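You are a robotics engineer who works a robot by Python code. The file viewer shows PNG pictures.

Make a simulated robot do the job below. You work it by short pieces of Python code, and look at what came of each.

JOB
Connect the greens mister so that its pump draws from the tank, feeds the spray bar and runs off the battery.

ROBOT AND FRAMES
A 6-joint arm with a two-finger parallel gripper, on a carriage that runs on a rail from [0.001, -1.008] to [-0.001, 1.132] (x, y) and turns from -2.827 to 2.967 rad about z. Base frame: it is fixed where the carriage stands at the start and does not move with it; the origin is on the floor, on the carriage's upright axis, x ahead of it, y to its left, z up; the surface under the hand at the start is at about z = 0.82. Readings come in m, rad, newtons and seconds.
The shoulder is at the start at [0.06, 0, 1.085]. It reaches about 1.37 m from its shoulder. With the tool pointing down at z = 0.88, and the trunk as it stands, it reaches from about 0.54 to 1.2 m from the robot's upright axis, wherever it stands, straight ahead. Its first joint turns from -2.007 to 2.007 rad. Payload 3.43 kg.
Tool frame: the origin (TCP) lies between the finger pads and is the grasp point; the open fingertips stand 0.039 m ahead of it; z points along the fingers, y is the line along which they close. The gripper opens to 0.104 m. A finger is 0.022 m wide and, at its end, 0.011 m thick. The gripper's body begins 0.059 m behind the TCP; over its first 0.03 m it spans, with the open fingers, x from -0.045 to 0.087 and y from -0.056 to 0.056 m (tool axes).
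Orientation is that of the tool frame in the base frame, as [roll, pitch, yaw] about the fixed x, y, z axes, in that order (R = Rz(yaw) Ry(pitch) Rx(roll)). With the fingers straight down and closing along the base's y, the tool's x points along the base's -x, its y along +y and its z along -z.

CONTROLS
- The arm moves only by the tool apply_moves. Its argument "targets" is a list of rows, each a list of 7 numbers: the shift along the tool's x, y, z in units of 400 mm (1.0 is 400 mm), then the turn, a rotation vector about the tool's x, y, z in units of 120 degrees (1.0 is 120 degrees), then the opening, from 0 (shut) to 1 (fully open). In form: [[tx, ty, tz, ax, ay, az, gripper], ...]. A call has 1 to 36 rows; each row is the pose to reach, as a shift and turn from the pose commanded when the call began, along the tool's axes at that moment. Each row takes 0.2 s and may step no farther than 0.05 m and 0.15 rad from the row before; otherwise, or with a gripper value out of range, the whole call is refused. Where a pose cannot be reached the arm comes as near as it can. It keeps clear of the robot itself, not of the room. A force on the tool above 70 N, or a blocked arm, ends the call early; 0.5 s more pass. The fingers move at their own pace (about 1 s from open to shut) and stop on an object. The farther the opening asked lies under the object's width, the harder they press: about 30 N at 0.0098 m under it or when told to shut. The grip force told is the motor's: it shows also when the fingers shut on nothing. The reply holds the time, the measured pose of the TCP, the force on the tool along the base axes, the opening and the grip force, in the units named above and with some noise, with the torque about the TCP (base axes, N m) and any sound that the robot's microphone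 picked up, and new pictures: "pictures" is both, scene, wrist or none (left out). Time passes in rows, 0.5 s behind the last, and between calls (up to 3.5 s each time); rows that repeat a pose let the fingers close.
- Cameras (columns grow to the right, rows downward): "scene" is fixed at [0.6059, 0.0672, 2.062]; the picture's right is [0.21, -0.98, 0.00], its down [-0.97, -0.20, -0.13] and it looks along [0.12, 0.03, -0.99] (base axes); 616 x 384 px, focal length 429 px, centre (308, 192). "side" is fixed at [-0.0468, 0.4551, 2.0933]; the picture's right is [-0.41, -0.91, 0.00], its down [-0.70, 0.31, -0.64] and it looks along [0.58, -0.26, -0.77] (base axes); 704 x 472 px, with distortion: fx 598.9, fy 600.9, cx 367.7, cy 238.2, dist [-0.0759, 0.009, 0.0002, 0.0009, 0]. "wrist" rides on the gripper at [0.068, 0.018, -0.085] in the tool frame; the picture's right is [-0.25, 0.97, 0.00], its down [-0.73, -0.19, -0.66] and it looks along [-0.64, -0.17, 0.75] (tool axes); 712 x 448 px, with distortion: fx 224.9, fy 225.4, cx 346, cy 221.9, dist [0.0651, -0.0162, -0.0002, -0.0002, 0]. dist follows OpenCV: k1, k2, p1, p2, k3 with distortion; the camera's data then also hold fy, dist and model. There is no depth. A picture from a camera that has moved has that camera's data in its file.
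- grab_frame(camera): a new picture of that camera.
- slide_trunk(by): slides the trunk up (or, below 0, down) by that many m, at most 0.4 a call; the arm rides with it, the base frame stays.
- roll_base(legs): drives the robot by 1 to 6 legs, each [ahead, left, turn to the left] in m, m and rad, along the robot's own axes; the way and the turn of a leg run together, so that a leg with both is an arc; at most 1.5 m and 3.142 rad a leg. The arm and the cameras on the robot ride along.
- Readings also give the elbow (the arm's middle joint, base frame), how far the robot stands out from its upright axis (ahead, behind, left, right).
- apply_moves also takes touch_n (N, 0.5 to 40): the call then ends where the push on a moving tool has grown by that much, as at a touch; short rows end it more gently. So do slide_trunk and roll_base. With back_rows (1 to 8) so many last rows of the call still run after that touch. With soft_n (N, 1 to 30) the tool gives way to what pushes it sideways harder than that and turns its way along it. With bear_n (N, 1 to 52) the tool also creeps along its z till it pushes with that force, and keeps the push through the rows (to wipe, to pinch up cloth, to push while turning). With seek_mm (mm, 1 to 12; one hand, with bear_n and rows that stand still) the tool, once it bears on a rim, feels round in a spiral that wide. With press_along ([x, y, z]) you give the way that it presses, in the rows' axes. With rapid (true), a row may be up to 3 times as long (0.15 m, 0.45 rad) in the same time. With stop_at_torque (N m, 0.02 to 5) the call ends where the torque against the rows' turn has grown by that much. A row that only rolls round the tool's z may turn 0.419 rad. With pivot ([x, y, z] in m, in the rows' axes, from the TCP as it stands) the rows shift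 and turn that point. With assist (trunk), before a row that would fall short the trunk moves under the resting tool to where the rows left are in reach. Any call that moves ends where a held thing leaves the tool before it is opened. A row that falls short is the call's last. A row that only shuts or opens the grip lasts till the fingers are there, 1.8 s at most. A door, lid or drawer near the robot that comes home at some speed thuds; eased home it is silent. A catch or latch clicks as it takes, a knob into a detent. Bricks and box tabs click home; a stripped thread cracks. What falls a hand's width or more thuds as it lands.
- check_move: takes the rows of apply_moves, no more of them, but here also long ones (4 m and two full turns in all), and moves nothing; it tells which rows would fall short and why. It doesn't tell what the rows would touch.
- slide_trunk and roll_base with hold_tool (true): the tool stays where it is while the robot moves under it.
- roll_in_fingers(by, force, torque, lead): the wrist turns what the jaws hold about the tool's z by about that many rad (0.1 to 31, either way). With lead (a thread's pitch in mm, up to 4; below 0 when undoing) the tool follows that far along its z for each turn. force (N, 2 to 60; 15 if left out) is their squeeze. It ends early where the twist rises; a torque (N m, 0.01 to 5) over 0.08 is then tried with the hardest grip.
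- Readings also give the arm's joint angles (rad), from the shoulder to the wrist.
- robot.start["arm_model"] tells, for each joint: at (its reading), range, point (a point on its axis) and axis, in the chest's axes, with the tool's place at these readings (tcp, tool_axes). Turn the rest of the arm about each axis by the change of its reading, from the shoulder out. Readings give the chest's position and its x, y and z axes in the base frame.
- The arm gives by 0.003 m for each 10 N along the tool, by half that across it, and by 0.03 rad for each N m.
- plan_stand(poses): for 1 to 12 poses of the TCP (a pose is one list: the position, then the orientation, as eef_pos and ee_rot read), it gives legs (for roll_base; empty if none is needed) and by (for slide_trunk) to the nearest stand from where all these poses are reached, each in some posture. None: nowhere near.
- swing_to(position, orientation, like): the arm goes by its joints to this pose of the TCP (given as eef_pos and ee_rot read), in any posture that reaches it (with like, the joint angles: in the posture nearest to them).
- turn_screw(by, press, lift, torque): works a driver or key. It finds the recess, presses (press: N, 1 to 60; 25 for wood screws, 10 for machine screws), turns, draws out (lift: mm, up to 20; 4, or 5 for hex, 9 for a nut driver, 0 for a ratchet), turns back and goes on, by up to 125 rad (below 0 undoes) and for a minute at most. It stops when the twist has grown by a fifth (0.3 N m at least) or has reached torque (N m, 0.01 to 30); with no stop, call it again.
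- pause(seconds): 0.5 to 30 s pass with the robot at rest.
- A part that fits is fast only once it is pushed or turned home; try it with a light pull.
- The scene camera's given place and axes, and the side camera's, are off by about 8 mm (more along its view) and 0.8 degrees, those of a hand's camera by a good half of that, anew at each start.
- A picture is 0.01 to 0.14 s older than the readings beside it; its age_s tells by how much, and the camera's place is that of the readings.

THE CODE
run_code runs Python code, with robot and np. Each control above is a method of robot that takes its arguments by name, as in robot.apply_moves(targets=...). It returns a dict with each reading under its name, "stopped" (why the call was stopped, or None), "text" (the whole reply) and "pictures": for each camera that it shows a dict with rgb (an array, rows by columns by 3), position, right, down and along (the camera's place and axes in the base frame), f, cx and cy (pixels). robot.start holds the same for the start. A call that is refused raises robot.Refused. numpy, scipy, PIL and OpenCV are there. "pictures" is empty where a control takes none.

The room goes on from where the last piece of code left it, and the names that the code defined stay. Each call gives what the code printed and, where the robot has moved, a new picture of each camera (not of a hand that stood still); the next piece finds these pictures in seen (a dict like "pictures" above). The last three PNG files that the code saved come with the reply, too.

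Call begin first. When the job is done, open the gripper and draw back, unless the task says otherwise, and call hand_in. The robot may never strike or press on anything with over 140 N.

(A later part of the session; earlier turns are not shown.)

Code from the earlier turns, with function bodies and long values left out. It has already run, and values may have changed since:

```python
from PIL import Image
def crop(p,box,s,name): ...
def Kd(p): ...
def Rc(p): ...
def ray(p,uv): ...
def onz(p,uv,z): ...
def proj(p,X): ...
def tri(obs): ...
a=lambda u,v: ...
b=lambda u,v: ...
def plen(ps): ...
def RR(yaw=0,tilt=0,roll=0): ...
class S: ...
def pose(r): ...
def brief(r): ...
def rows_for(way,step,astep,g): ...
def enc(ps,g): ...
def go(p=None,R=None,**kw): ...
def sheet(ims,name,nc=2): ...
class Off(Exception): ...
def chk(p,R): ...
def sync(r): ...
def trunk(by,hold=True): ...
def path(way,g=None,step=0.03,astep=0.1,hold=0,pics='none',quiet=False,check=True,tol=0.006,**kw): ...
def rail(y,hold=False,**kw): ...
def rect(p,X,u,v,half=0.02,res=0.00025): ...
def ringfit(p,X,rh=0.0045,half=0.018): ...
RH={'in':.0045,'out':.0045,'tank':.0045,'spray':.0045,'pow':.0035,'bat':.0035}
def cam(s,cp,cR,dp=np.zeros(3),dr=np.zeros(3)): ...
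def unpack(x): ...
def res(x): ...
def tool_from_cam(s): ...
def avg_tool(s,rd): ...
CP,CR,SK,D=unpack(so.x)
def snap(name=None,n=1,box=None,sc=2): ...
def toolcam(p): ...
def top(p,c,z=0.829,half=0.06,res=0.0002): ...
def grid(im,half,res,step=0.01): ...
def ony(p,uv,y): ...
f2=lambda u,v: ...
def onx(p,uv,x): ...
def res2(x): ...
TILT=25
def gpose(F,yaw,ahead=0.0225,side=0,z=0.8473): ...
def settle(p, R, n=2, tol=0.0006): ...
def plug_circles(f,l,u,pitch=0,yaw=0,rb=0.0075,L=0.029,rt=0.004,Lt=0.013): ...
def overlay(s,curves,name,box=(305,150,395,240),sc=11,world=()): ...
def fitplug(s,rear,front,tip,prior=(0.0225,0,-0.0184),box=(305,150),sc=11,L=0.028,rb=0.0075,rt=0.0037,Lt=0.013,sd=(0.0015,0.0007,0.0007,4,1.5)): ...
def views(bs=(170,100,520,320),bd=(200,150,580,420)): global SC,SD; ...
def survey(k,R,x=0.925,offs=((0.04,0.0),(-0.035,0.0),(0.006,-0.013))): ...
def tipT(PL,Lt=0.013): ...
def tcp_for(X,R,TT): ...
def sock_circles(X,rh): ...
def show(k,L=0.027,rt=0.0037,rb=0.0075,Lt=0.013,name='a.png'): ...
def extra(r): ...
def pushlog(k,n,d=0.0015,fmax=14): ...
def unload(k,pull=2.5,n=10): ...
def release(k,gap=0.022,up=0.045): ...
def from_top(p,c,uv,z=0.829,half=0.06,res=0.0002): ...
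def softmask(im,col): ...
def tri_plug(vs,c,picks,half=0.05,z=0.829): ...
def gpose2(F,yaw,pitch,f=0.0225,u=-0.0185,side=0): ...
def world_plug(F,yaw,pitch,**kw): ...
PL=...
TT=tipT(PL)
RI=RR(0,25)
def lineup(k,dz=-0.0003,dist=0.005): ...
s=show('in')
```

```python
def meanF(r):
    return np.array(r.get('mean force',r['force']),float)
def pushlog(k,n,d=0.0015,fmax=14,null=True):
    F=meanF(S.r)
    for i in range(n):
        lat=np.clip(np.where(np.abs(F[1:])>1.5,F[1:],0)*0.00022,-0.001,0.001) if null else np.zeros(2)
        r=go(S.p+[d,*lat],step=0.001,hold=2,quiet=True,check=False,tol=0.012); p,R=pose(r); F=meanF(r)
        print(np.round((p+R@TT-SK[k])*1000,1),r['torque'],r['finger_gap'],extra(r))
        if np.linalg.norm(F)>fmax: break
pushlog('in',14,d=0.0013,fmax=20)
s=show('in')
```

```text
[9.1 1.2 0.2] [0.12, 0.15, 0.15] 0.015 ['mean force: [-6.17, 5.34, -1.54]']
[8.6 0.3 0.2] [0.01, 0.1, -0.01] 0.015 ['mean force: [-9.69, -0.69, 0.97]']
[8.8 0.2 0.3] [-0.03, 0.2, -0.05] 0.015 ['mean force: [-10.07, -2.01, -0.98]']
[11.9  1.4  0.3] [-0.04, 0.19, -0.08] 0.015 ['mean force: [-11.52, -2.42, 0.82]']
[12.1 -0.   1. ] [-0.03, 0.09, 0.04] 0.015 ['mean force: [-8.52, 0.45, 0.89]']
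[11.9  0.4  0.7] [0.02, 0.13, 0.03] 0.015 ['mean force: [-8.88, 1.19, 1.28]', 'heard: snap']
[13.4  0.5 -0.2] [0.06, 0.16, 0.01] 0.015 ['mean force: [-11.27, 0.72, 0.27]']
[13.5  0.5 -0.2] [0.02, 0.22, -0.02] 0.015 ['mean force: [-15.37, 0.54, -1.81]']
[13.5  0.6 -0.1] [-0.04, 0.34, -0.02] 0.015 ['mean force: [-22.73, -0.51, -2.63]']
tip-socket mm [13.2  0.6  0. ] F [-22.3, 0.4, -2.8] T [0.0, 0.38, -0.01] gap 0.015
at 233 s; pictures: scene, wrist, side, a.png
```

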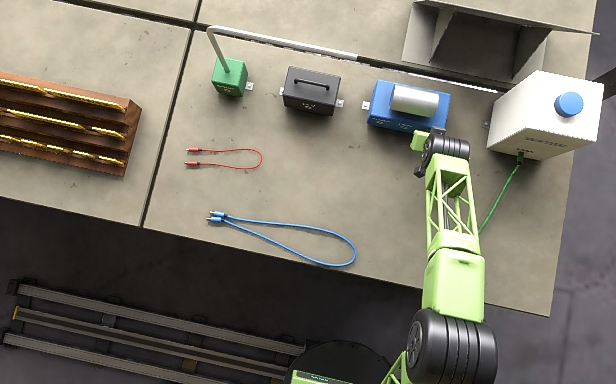

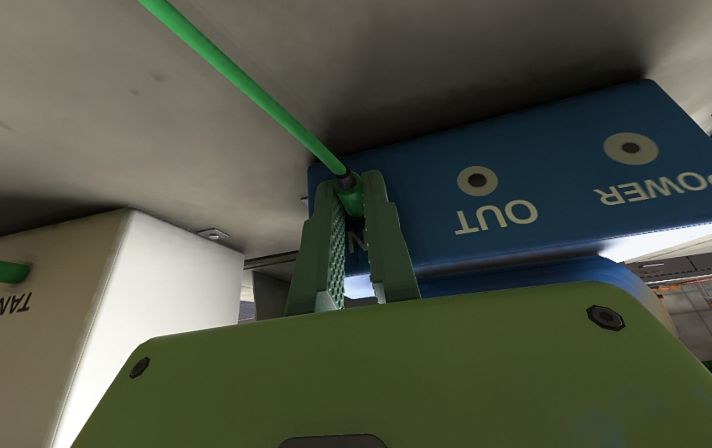

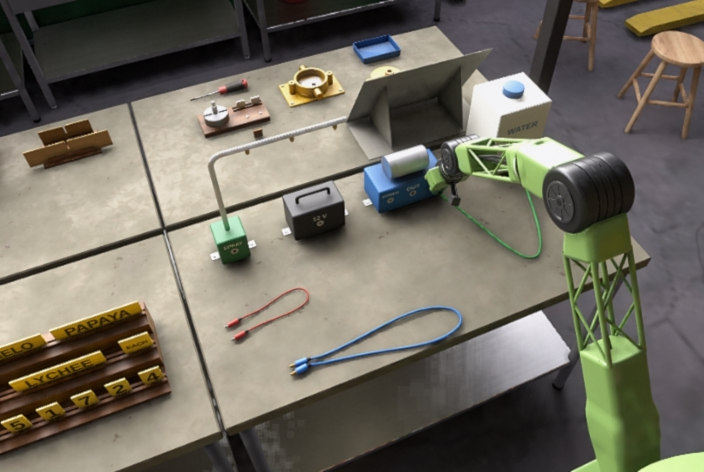

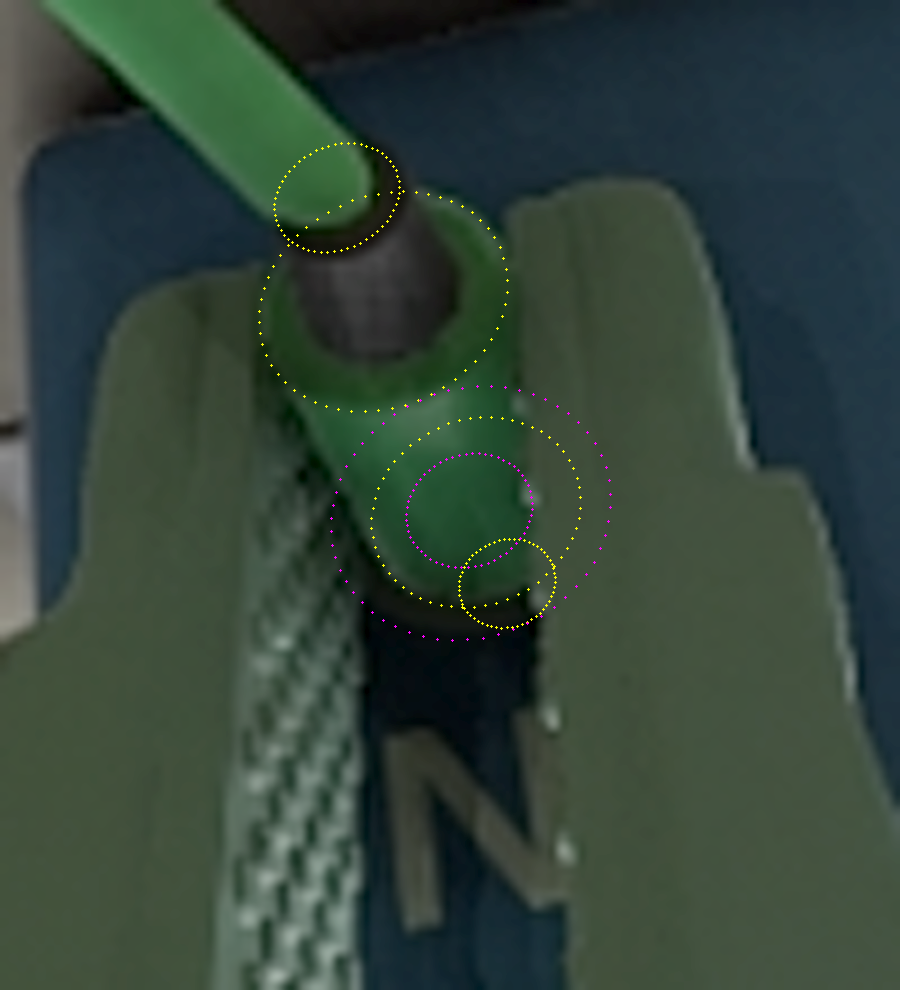

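```python
unload('in')
release('in')
go((0.86,-0.19,0.97),RR(0,15),step=0.015,g=0.3); s=snap('b.png',2,(60,60,560,300),2.8)
rail(0.36)
go((0.80,0.45,0.92),RR(20,5),step=0.02); A=snap(n=2)
go((0.79,0.48,0.91),RR(95,0),step=0.02); B=snap(n=2); print(S.r['joint angles'])
sheet([grid(top(p,(0.785,0.44),z=0.828,half=0.06),0.06,0.0002) for p in (A,B)],'a.png',2)
```

```text
[13.5  0.6 -0.2] [-18.8, 0.2, -3.8] ['mean force: [-18.9, 0.04, -2.13]']
[13.6  0.6 -0.1] [-14.6, 0.7, -1.9] ['mean force: [-14.96, 1.23, -2.14]']
[13.5  0.6 -0.1] [-11.1, 2.0, -1.6] ['mean force: [-11.0, 1.32, -1.67]']
[13.5  0.5 -0.1] [-7.5, 2.3, -1.4] ['mean force: [-7.39, 2.08, -1.01]']
[13.5  0.6 -0.1] [-3.0, 0.6, -1.9] ['mean force: [-3.38, 0.05, -0.66]']
[13.5  0.6 -0.1] [-0.6, -0.3, -0.8] ['mean force: [0.2, -0.07, -0.22]']
[13.5  0.6 -0.1] [-0.1, 0.5, -0.1] ['mean force: [0.37, -0.06, 0.4]']
[13.5  0.7 -0.1] [3.5, 0.0, 2.6] ['mean force: [3.19, 0.51, 2.02]']
t 241.1 p [ 0.9551 -0.2096  0.8824] dp [ 1.1 -2.5  1.3] dR [ 0.11 -0.3   0.12] F [-1.1, 0.3, 0.0] T [0.0, 0.03, -0.03] gap 0.0215 gf 0.1 stop None []
['mean force: [0.71, 0.09, 0.56]']
t 244.1 p [ 0.9329 -0.2084  0.9291] dp [-1.1 -1.3  1. ] dR [ 0.11 -0.3   0.12] F [0.5, -0.5, 0.1] T [0.04, 0.03, 0.02] gap 0.0215 gf 0.1 stop None []
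[]
t 245.8 p [ 0.8607 -0.1911  0.9723] dp [ 0.7 -1.1  2.3] dR [-0.14 -0.18 -0.24] F [-0.5, -0.2, 0.2] T [-0.03, 0.04, 0.0] gap 0.0314 gf 0.2 stop None []
t 249.7 p [0.8611 0.3624 0.9724] dp [0. 0. 0.] dR [0. 0. 0.] F [-0.1, -0.1, -0.2] T [-0.01, -0.03, -0.03] gap 0.0314 gf 0.0 stop None []
base [-0.0024, 0.3563, -0.023] [-0.03, 0.426, 0.0, 1.691, -0.014, 0.761, 0.031]
t 251.3 p [0.8009 0.4515 0.9215] dp [0.9 1.5 1.5] dR [-0.19 -0.24 -0.22] F [-0.5, 0.6, 0.5] T [-0.02, 0.01, -0.01] gap 0.0314 gf 0.0 stop None []
t 255.0 p [0.7908 0.4803 0.9105] dp [0.8 0.3 0.5] dR [0.15 0.22 0.15] F [-0.3, -1.1, 0.3] T [-0.01, -0.01, -0.02] gap 0.0314 gf 0.0 stop None []
[-0.187, 0.461, 0.0, 1.763, 0.002, 0.922, -1.491]
at 255 s; pictures: scene, wrist, side, b.png, a.png
```

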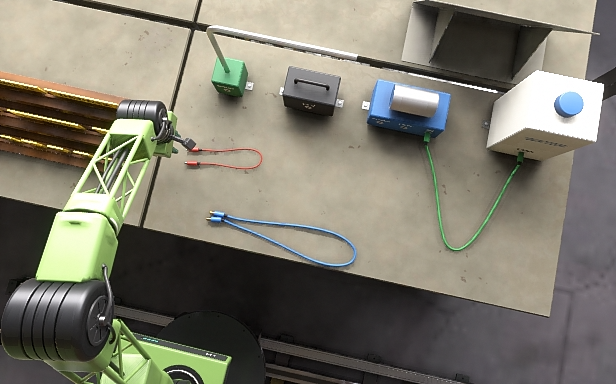

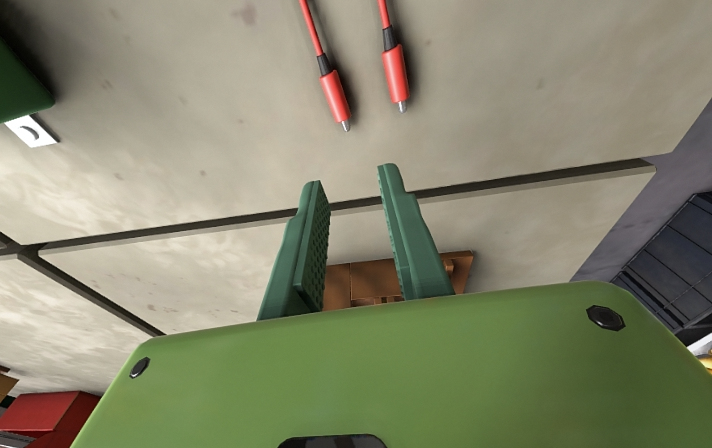

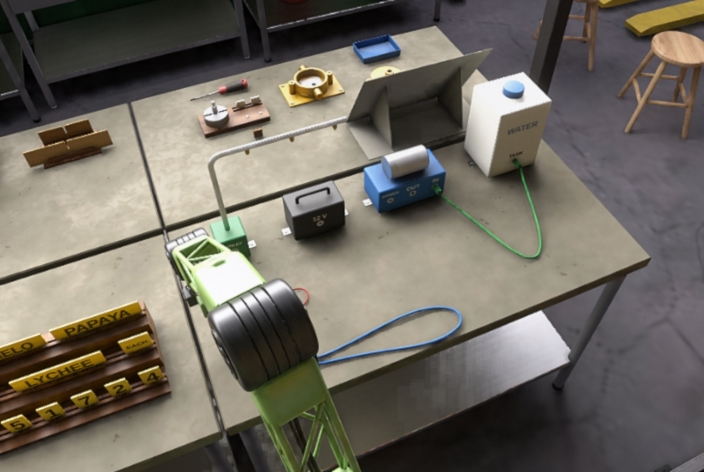

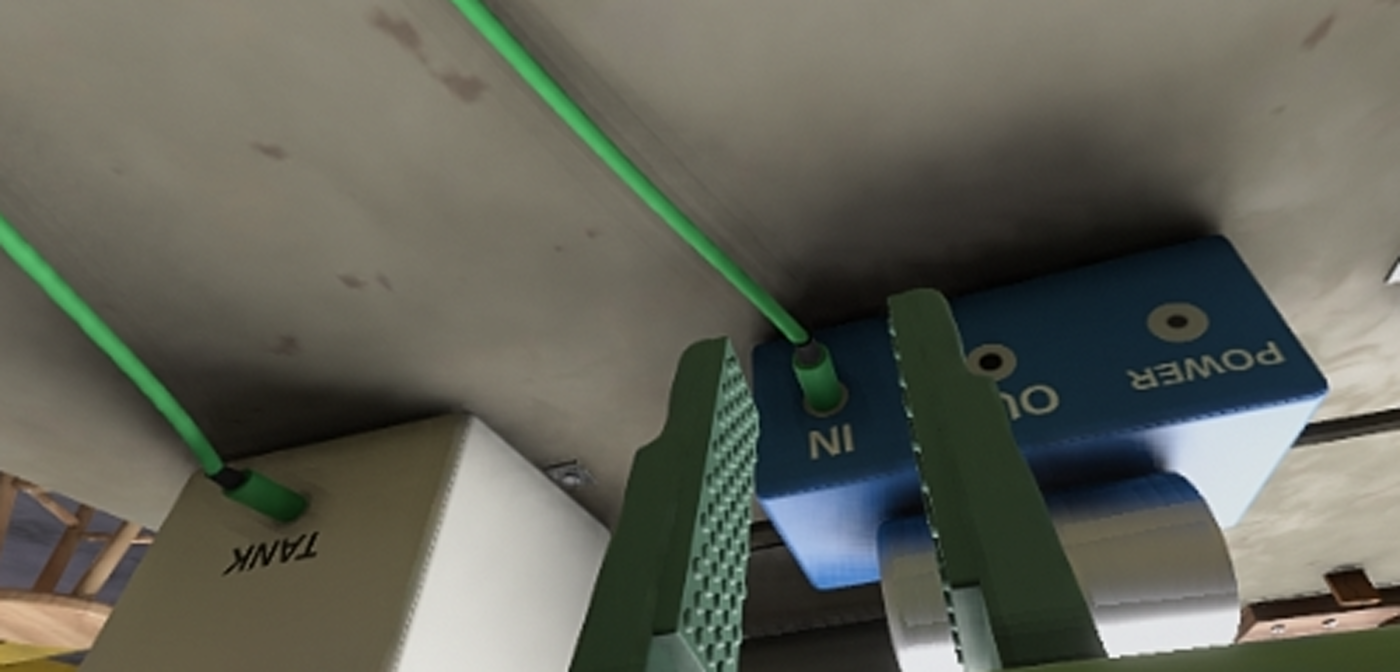

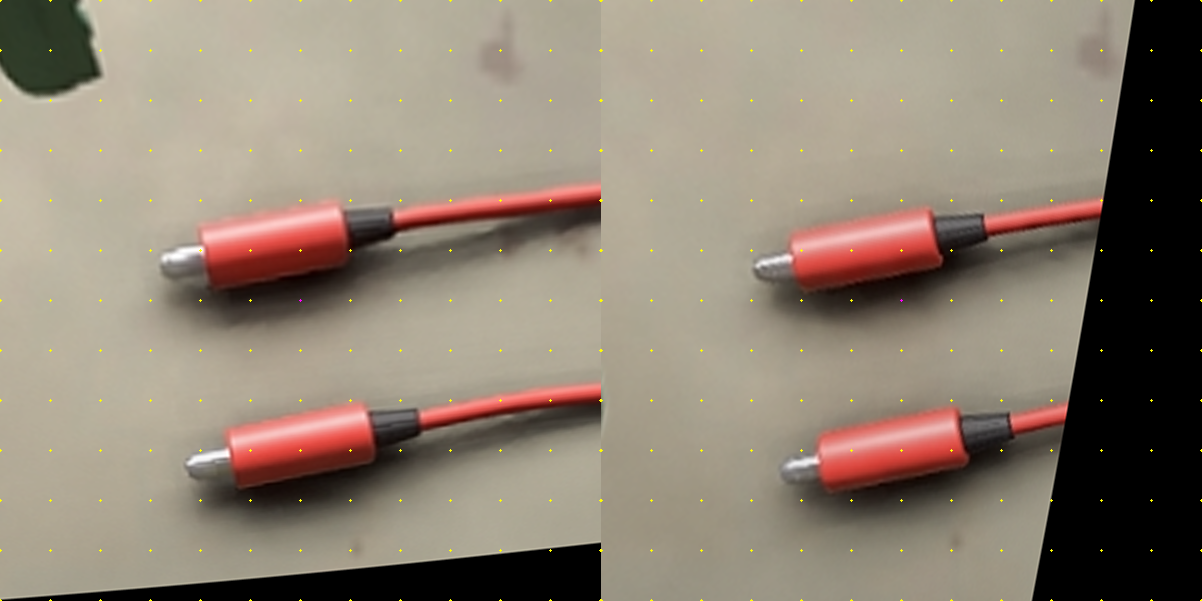

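```python
print(S.r['chest axes'],S.r['robot x, y, heading'])
o=tri_plug((A,B),(0.785,0.44),{'rear':[(344,232),(936,237)],'front':[(204,257),(795,262)],'tip':[(160,265),(752,270)]},half=0.06,z=0.828)
RED=dict(L=0.027,rb=0.006,rt=0.0025,Lt=0.0095)
F=np.array([0.7930,0.4602,0.8275]); yaw=100.2
p_,R_=gpose2(F,yaw,0,f=0.0230,u=-0.0198); print(p_)
go(p_+[0,0,0.04],R_,g=0.024/0.104,step=0.015)
go(p_+[0,0,0.022],R_,step=0.008,quiet=True)
print(settle(p_+[0,0,0.022],R_,n=1))
s=snap(n=3); print(s['tp'],S.r['joint angles'])
_=overlay(s,[],'a.png',box=(295,100,405,210),sc=9,world=world_plug(F,yaw,0,**RED))
```

```text
[[0.9998, -0.0188, 0.0], [0.0188, 0.9998, 0.0], [0.0, 0.0, 1.0]] [-0.0024, 0.3567, -0.023]
rear [0.7969 0.4319 0.8326] 1.1
front [0.792  0.4592 0.8328] 1.0
tip [0.7905 0.4677 0.8325] 0.8
len 0.036403809983225795 yaw 100.131983454561 pitch -0.0636529549061845
len 0.027742896811741875 yaw 100.1924452265211 pitch 0.4884433654770192
[0.7971 0.4376 0.8473]
t 256.9 p [0.7974 0.4409 0.888 ] dp [0.3 3.3 0.7] dR [ 0.03 -0.29  0.14] F [-0.7, -0.8, -0.6] T [0.01, 0.05, 0.0] gap 0.0239 gf 0.1 stop None []
[ 0.0014 -0.0026 -0.0004]
[0.7978 0.4372 0.8695] [-0.005, 0.525, 0.0, 1.796, 0.522, 0.979, -2.089]
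at 260 s; pictures: scene, wrist, side, a.png
```

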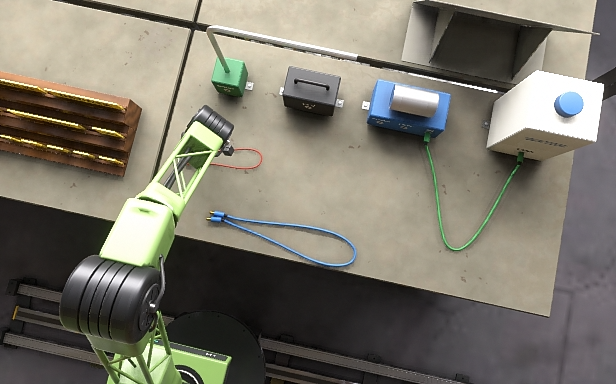

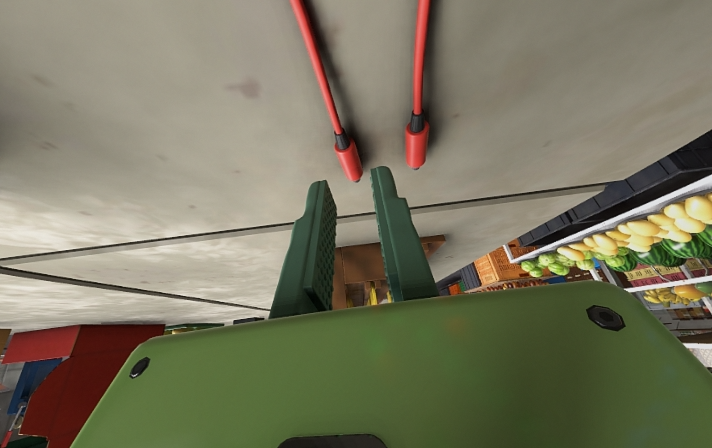

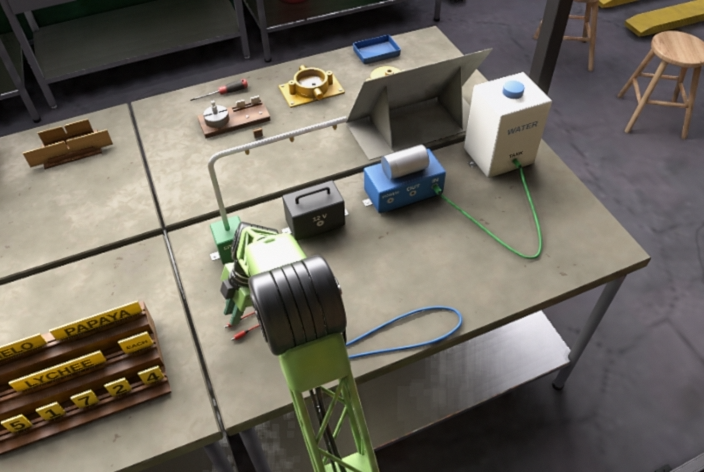

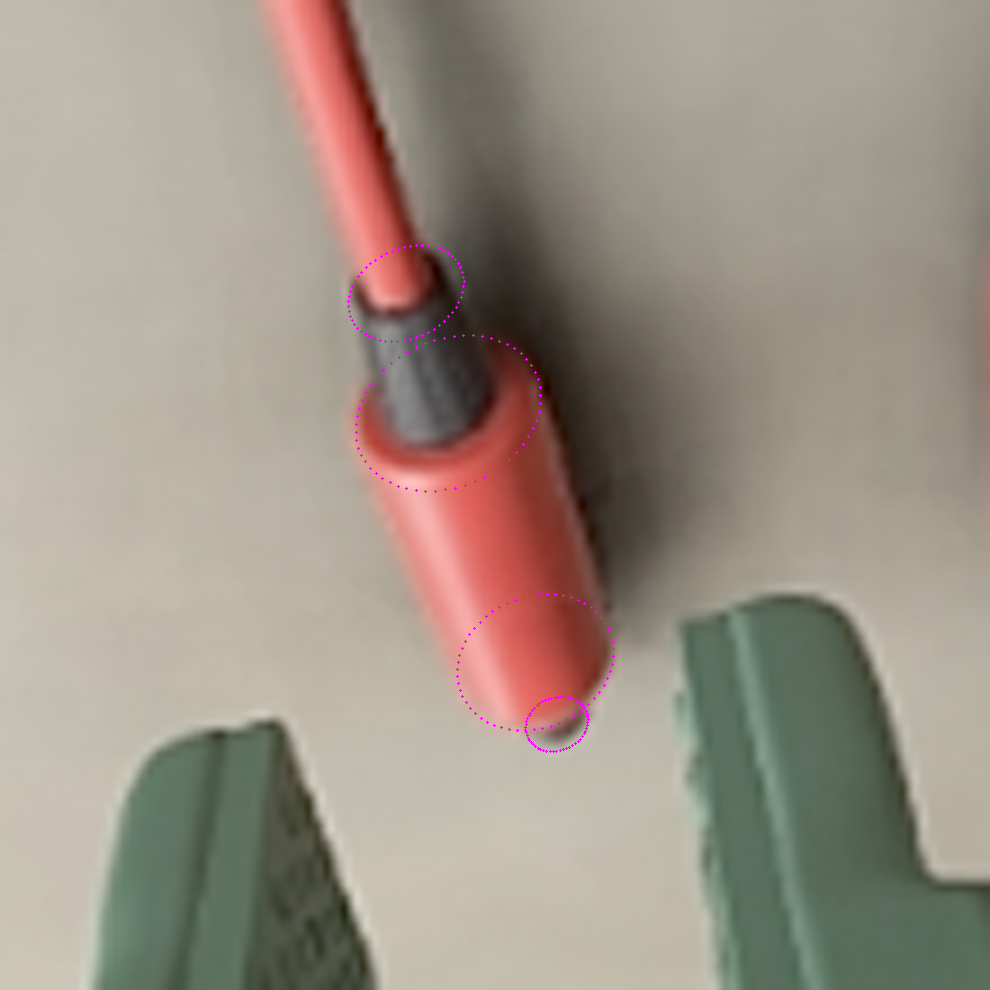

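```python
S.p,S.R=s['tp'],s['tR']
p_,R_=gpose2(F,yaw,0,f=0.0230,u=-0.0183)
go(p_+[0,0,0.016],R_,step=0.003,quiet=True,g=0.019/0.104)
r=go(p_,R_,step=0.0015,touch_n=3)
s=snap(n=2); print(s['tp']-p_)
i1=overlay(s,plug_circles(0.023,0,-0.0183,**RED),None,sc=8)
r=go(g=0.0,hold=3); s=snap(n=2)
r=go(S.p+[0,0,0.03],step=0.008); s=snap(n=3)
overlay(s,plug_circles(0.023,0,-0.0183,**RED),'a.png'); Image.fromarray(i1).save('b.png')
```

```text
STOPPED: stopped in row 11: the force on the tool changed by as much as was asked; the commanded pose now lies on the row's line, as far along as the tool got
t 263.5 p [0.797  0.4371 0.8458] dp [0. 0. 0.] dR [0. 0. 0.] F [-0.6, -0.1, 1.3] T [0.01, -0.01, -0.04] gap 0.0185 gf 0.0 stop stopped in row 11: the force on the tool changed by as much as was asked; the commanded pose now lies on the row's line, as far along as the tool got []
[-0.0003 -0.0011  0.0009]
t 265.1 p [0.797  0.4371 0.8458] dp [0. 0. 0.] dR [-0.06 -0.01  0.06] F [-0.4, 0.2, 0.2] T [-0.04, -0.03, 0.0] gap 0.0123 gf 30.1 stop None []
t 266.8 p [0.7959 0.4353 0.8759] dp [-1.1 -1.8  0.1] dR [0.06 0.01 0.17] F [0.0, 0.7, 0.2] T [0.0, 0.0, 0.03] gap 0.0123 gf 29.9 stop None []
at 267 s; pictures: scene, wrist, side, a.png, b.png
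```

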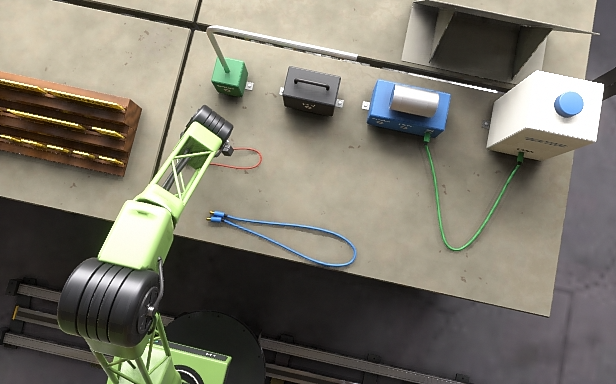

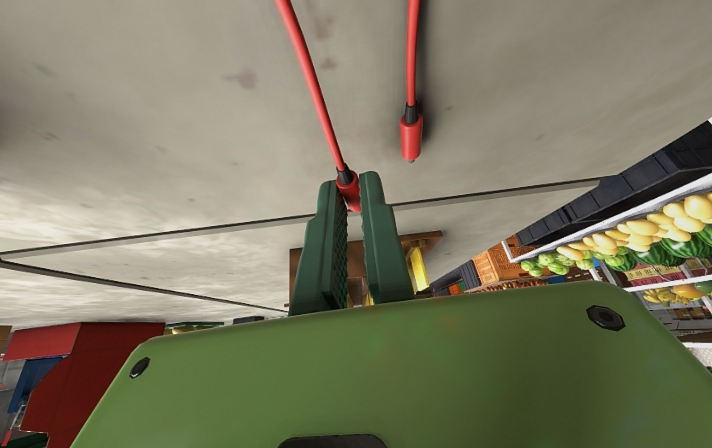

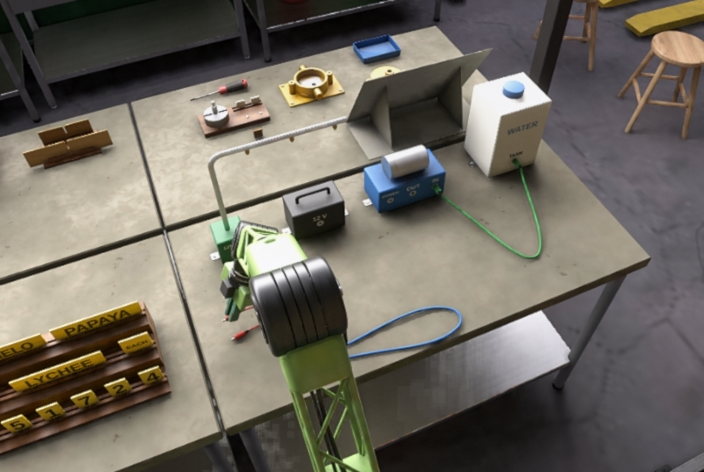

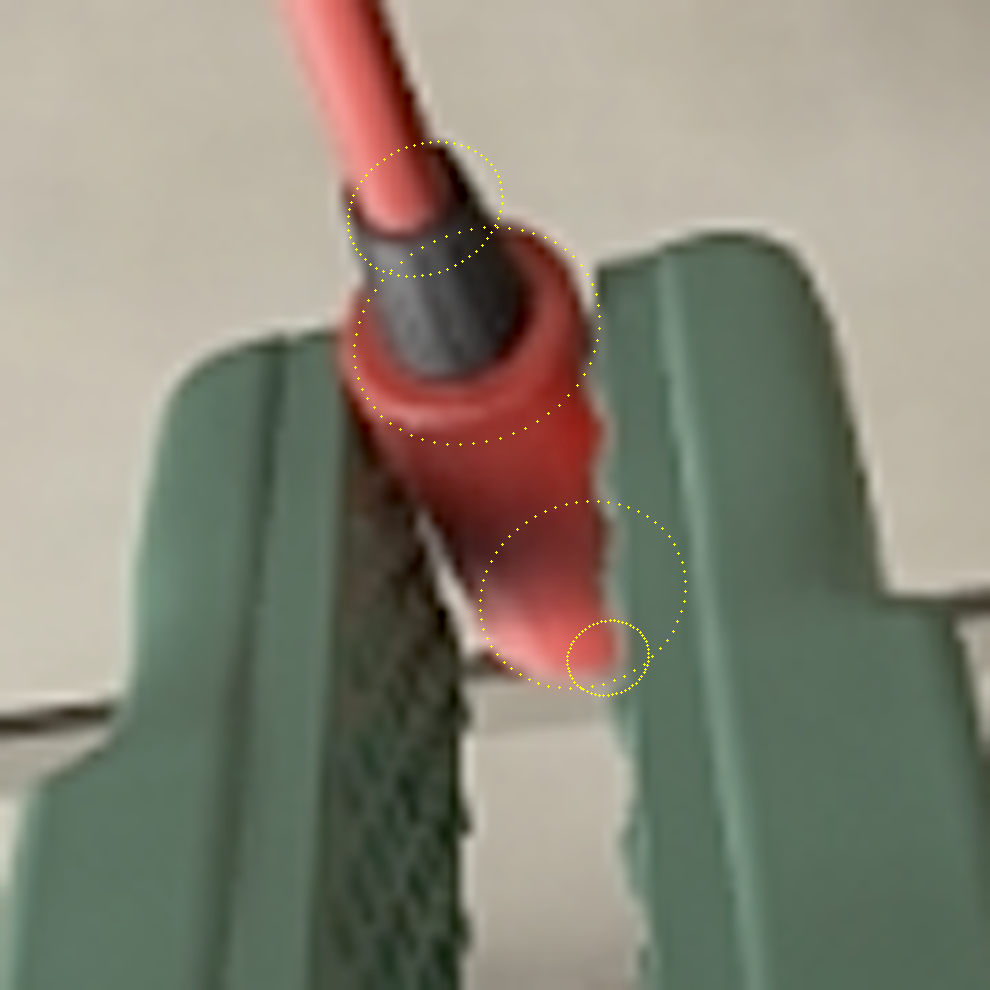

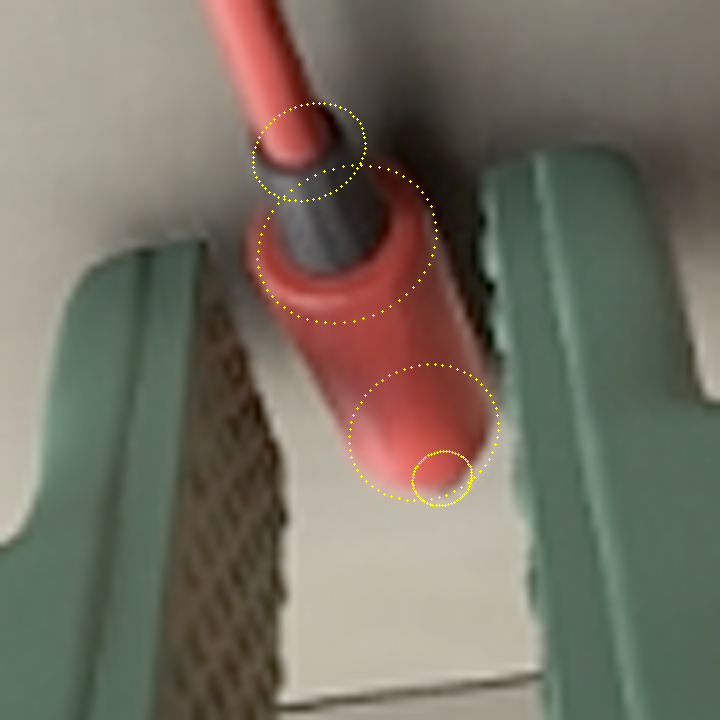

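```python
PL=fitplug(s,[(340,350),(355,395),(395,422),(445,430),(510,410),(585,320),(570,265),(530,228)],[(475,615),(495,655),(530,678),(570,684),(605,674)],[],prior=(0.023,0,-0.0186),sd=(0.001,0.0007,0.0005,2,1.5),**RED)
TT=tipT(PL,0.0095); RI=RR(0,25)
def rail(y,hold=False,**kw):
    dy=y-S.r['chest position'][1]; h=float(np.arctan2(S.r['chest axes'][1][0],S.r['chest axes'][0][0]))
    r=robot.roll_base(legs=[[0,float(dy),0]],hold_tool=hold,**kw); 
    sync(r); brief(r); print('base',r['chest position'],r['robot x, y, heading'],r['joint angles'])
    if r['stopped']: raise Off(r['text'])
    return r
path([((0.86,0.42,0.895),RR(80,25)),((0.895,0.36,0.895),RR(40,25)),((0.90,0.29,0.895),RR(0,25)),((0.895,0.25,0.895),RR(-20,25))],step=0.012,astep=0.07)
rail(0.2)
```

```text
plug [ 22.928   -0.3469 -18.625    1.0451   0.7195] cost 1.2633256102099426
t 274.3 p [0.8968 0.2513 0.895 ] dp [1.8 1.3 0. ] dR [-0.04 -0.21  0.39] F [0.5, 0.3, 0.1] T [0.01, 0.03, -0.01] gap 0.0123 gf 30.1 stop None []
t 275.9 p [0.8962 0.1005 0.896 ] dp [0. 0. 0.] dR [0. 0. 0.] F [0.1, 0.0, 0.5] T [-0.03, -0.01, -0.02] gap 0.0123 gf 29.7 stop None []
base [-0.0008, 0.2054, 0.7683] [-0.0005, 0.2064, -0.014] [0.082, 0.503, 0.0, 1.772, -0.23, 0.45, 0.428]
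at 276 s; pictures: scene, wrist, side, a.png
```

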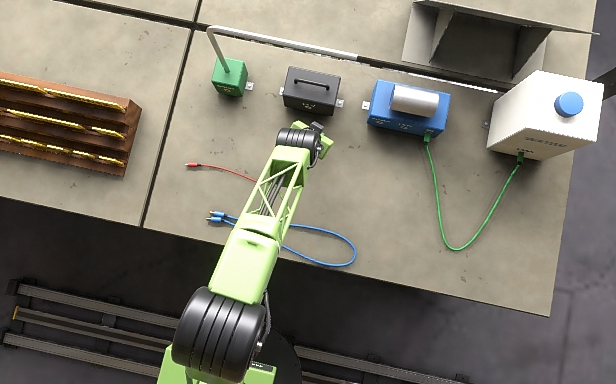

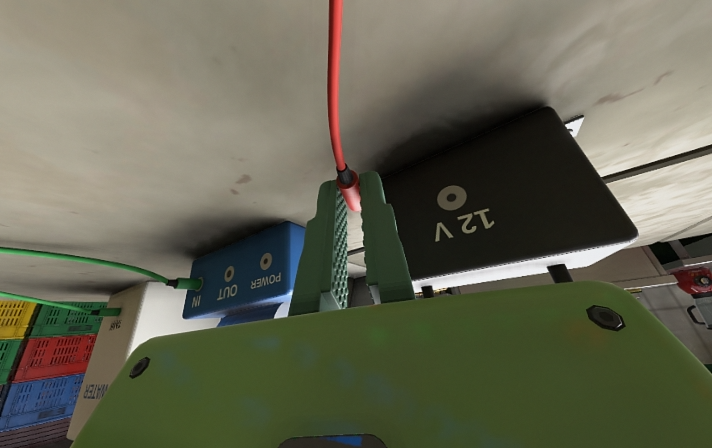

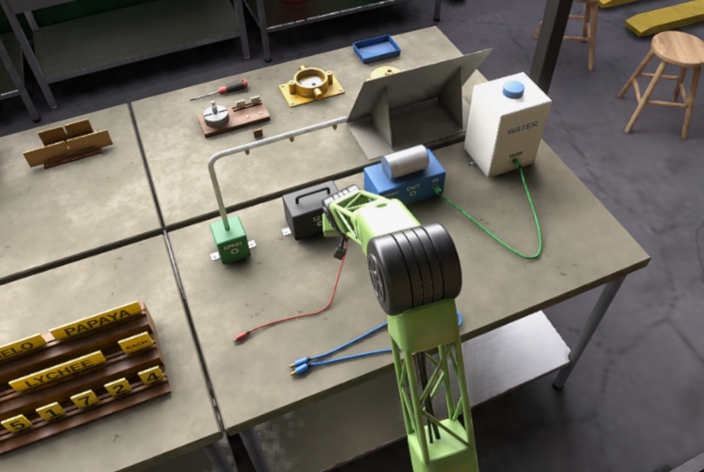

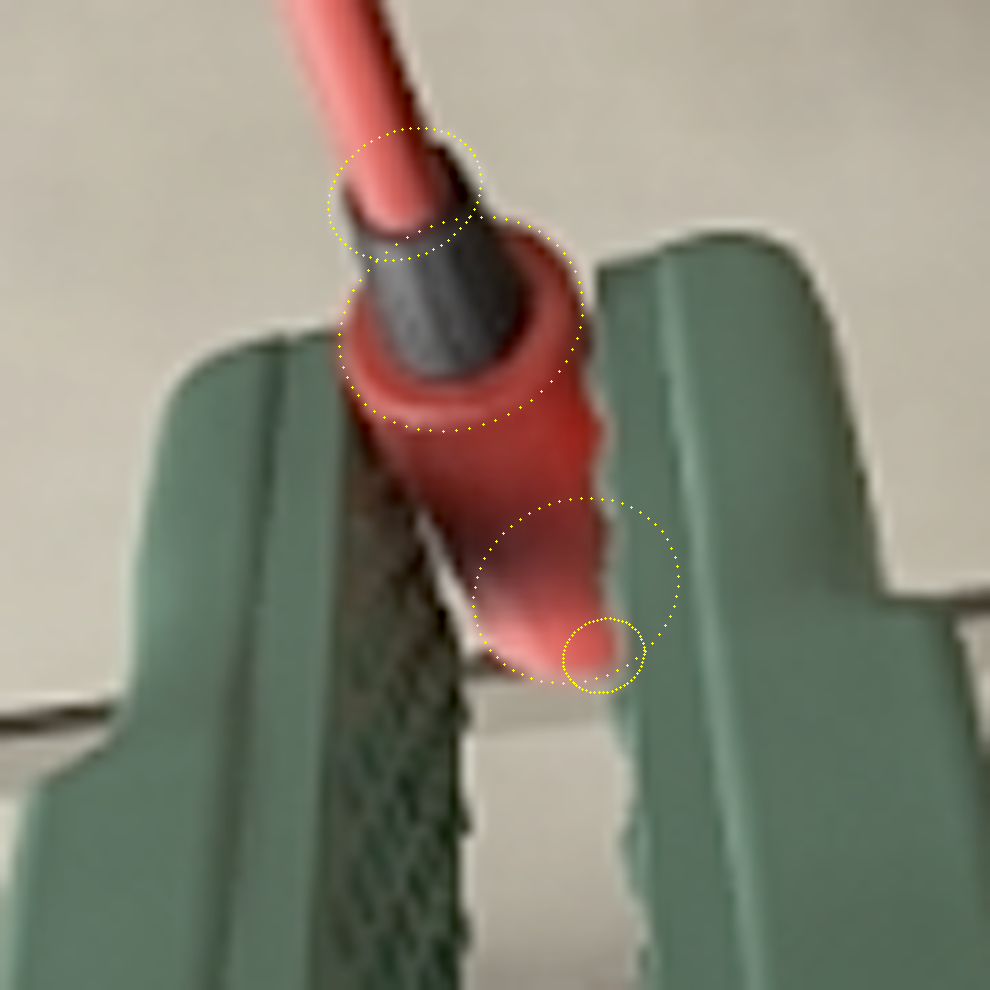

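```python
rail(0.04)
rail(-0.06,hold=True)
go((0.91,-0.08,0.89),RI,step=0.012,astep=0.06)
ob=survey('pow',RI,offs=((-0.042,0.0),(0.008,-0.014)))
s=show('pow',**RED)
```

```text
t 277.9 p [ 0.8959 -0.0627  0.8952] dp [0. 0. 0.] dR [0. 0. 0.] F [0.2, 0.5, -1.5] T [0.04, 0.04, -0.03] gap 0.0123 gf 29.9 stop None []
base [-0.0007, 0.0408, 0.7695] [0.0013, 0.0414, -0.017] [0.082, 0.503, 0.0, 1.772, -0.23, 0.45, 0.428]
t 280.5 p [ 0.8955 -0.0593  0.8957] dp [0. 0. 0.] dR [0. 0. 0.] F [0.1, 0.6, -0.1] T [-0.02, 0.0, -0.03] gap 0.0123 gf 30.3 stop None []
base [0.0004, -0.059, 0.7683] [0.0007, -0.0628, -0.014] [-0.051, 0.497, 0.0, 1.78, -0.344, 0.475, 0.649]
t 282.1 p [ 0.9104 -0.0793  0.8909] dp [0.4 0.7 0.9] dR [-0.19 -0.21 -0.18] F [-0.1, -0.6, -0.2] T [0.0, 0.0, 0.01] gap 0.0123 gf 29.8 stop None []
pow -0.042 0.0 [ 0.9797 -0.0684  0.8672] 0.983
pow 0.008 -0.014 [ 0.9797 -0.065   0.8677] 0.208
tip-socket mm [-21.    6.4 -11.4] F [0.2, 0.2, -0.1] T [-0.01, -0.03, 0.0] gap 0.0123
at 287 s; pictures: scene, wrist, side, b.png, a.png
```

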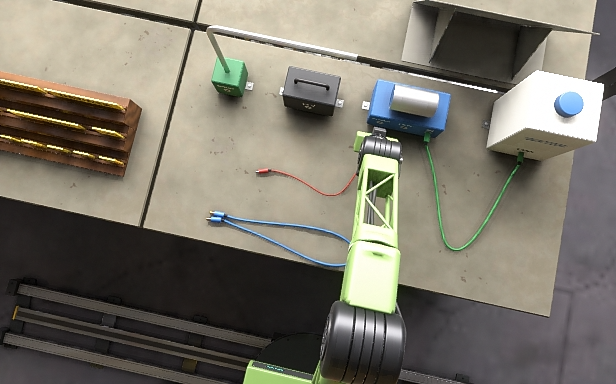

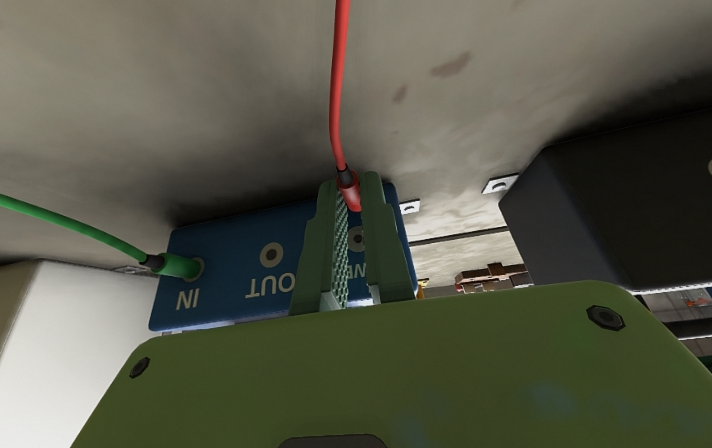

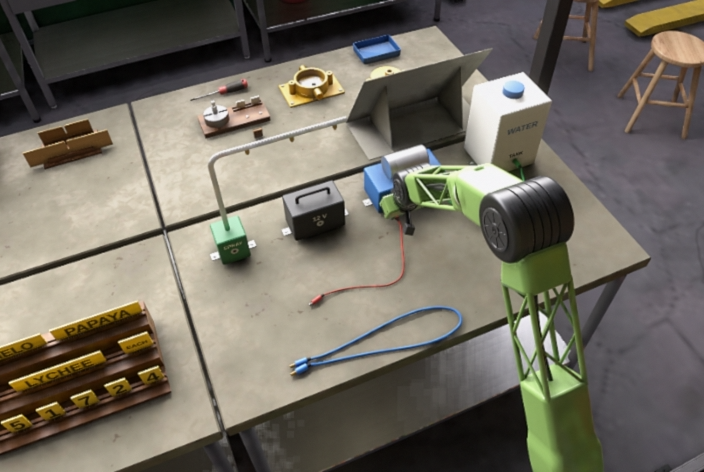

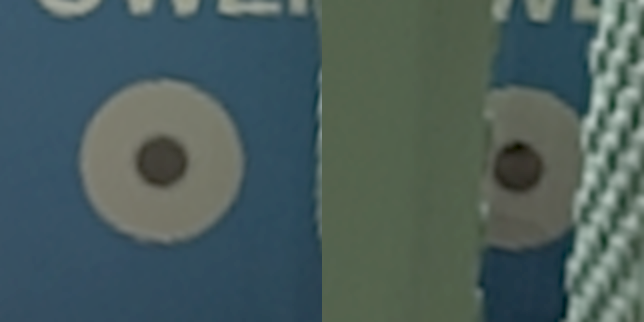

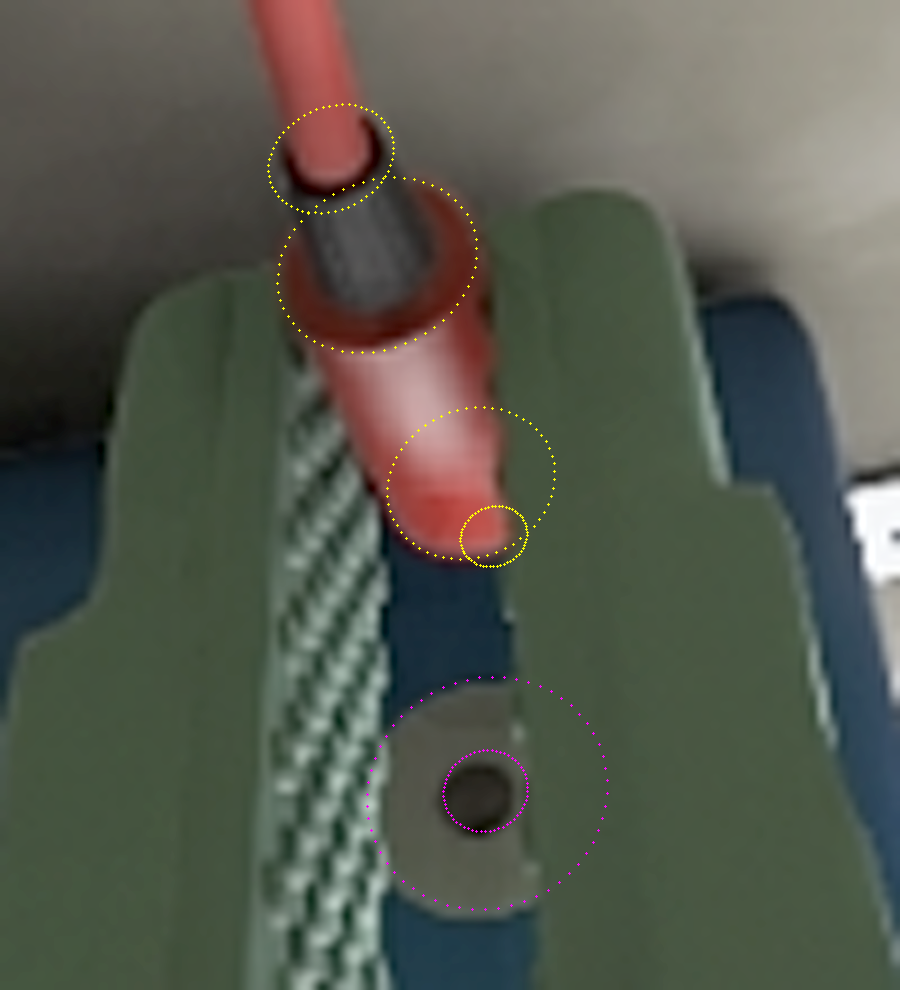

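```python
SK['pow']=np.array([0.9797,-0.0688,0.8669]); RH['pow']=RH['bat']=0.0031
s1=ob[0][0]; dPO=ringfit(s1,SK['out'])[0]-ob[0][2]; print(dPO)
lineup('pow',dz=0); s=show('pow',**RED)
Y,uv,sc=ringfit(s,SK['out']); print(sc,'tip - socket by OUT ring',(s['tp']+s['tR']@TT-(Y-dPO))*1000)
```

```text
[ 0.0002 -0.0643  0.0017]
[-0.0004  0.0005  0.0005]
tip-socket mm [-4.8  0.5  1.1] F [0.6, 0.2, -0.5] T [-0.01, -0.03, -0.03] gap 0.0123
0.9877874 tip - socket by OUT ring [-4.7596  5.4828  3.53  ]
at 291 s; pictures: scene, wrist, side, a.png
```

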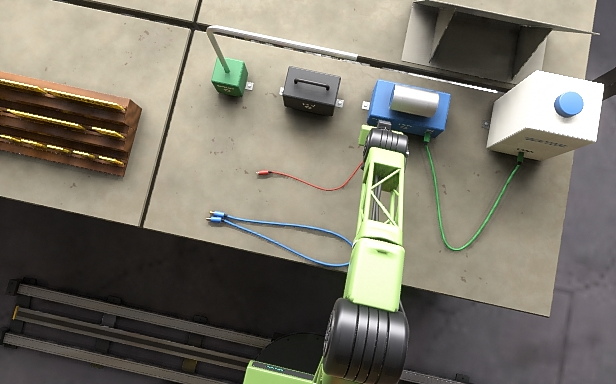

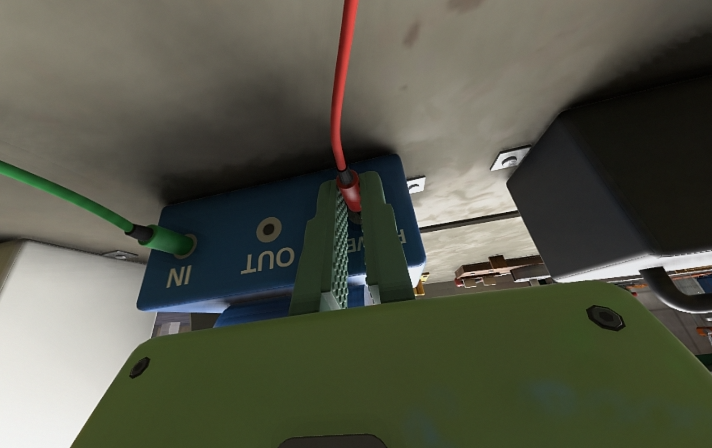

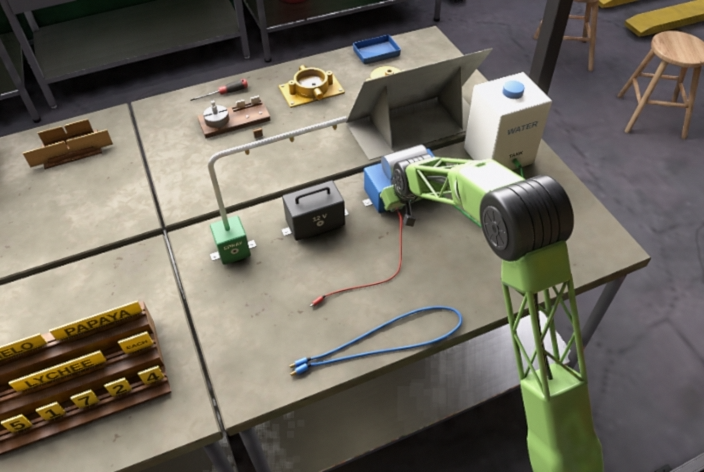

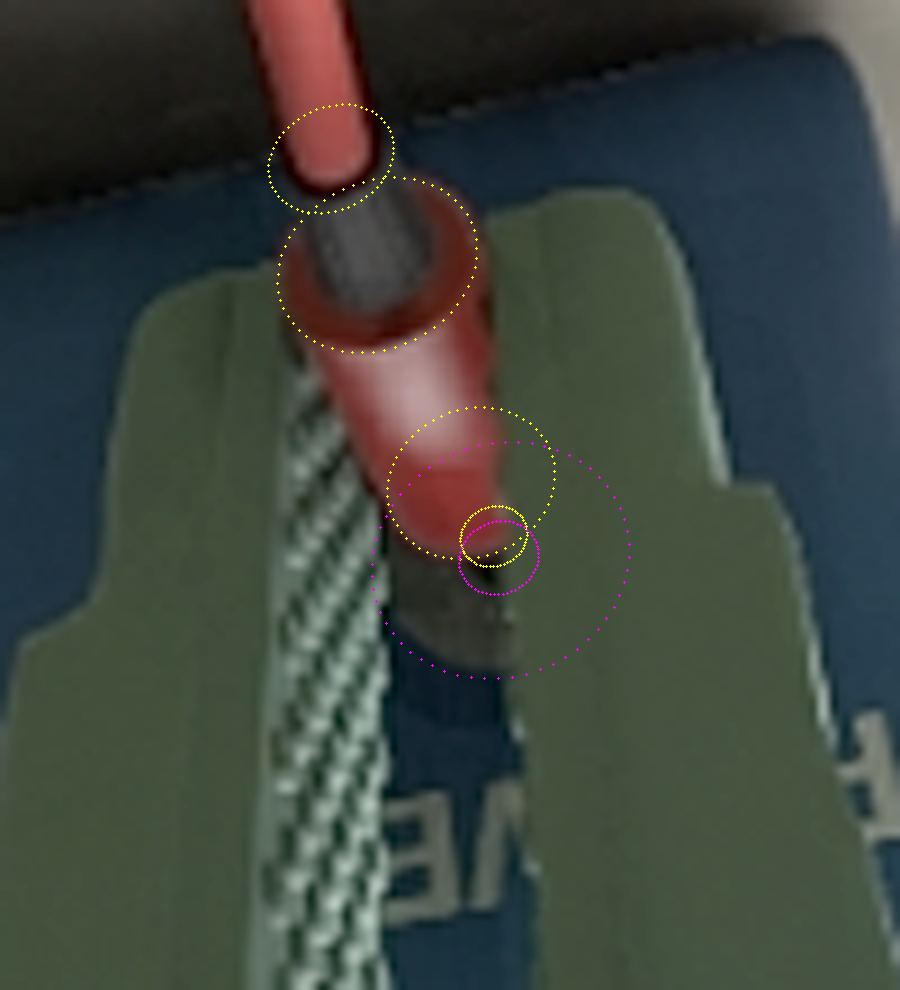

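```python
def servo(k,ref,off,target=(-0.003,0,0),n=4,tol=0.00045):
    for i in range(n):
        s=snap(n=2); Y,uv,sc=ringfit(s,SK[ref],RH[ref]); e=s['tp']+s['tR']@TT-(Y+off)-target
        print(round(float(sc),3),np.round(e*1000,2))
        assert sc>0.9 and np.abs(e).max()<0.005
        if np.abs(e[1:]).max()<tol: break
        go(S.p-e*0.8,step=0.002,quiet=True)
servo('pow','out',np.array([0,0.0697,0]))
pushlog('pow',6,d=0.0013,fmax=8)
s=show('pow',**RED)
```

```text
0.987 [-1.92  0.06  1.76]
0.987 [ 0.07  0.39 -0.41]
[-2.   0.2  0.1] [0.0, 0.02, 0.02] 0.0123 ['mean force: [0.13, -0.01, -0.17]']
[-0.4  1.2 -0.4] [0.02, 0.03, 0.01] 0.0123 ['mean force: [-0.28, 0.28, -0.06]']
[1.7 1.8 0.3] [0.01, 0.04, 0.01] 0.0123 ['mean force: [-0.74, 0.33, 0.12]']
[ 1.7  1.4 -1. ] [-0.01, 0.03, 0.0] 0.0123 ['mean force: [-1.97, 0.3, -0.61]']
[ 2.3 -0.8 -0.5] [0.02, 0.09, 0.04] 0.0123 ['mean force: [-3.28, 0.69, -0.8]']
[ 2.3 -0.8 -0.5] [0.02, 0.1, 0.03] 0.0123 ['mean force: [-3.35, 0.1, -0.36]']
tip-socket mm [ 2.8 -0.7 -0.4] F [-1.7, -0.8, -0.7] T [0.0, 0.06, -0.01] gap 0.0123
at 299 s; pictures: scene, wrist, side, a.png
```

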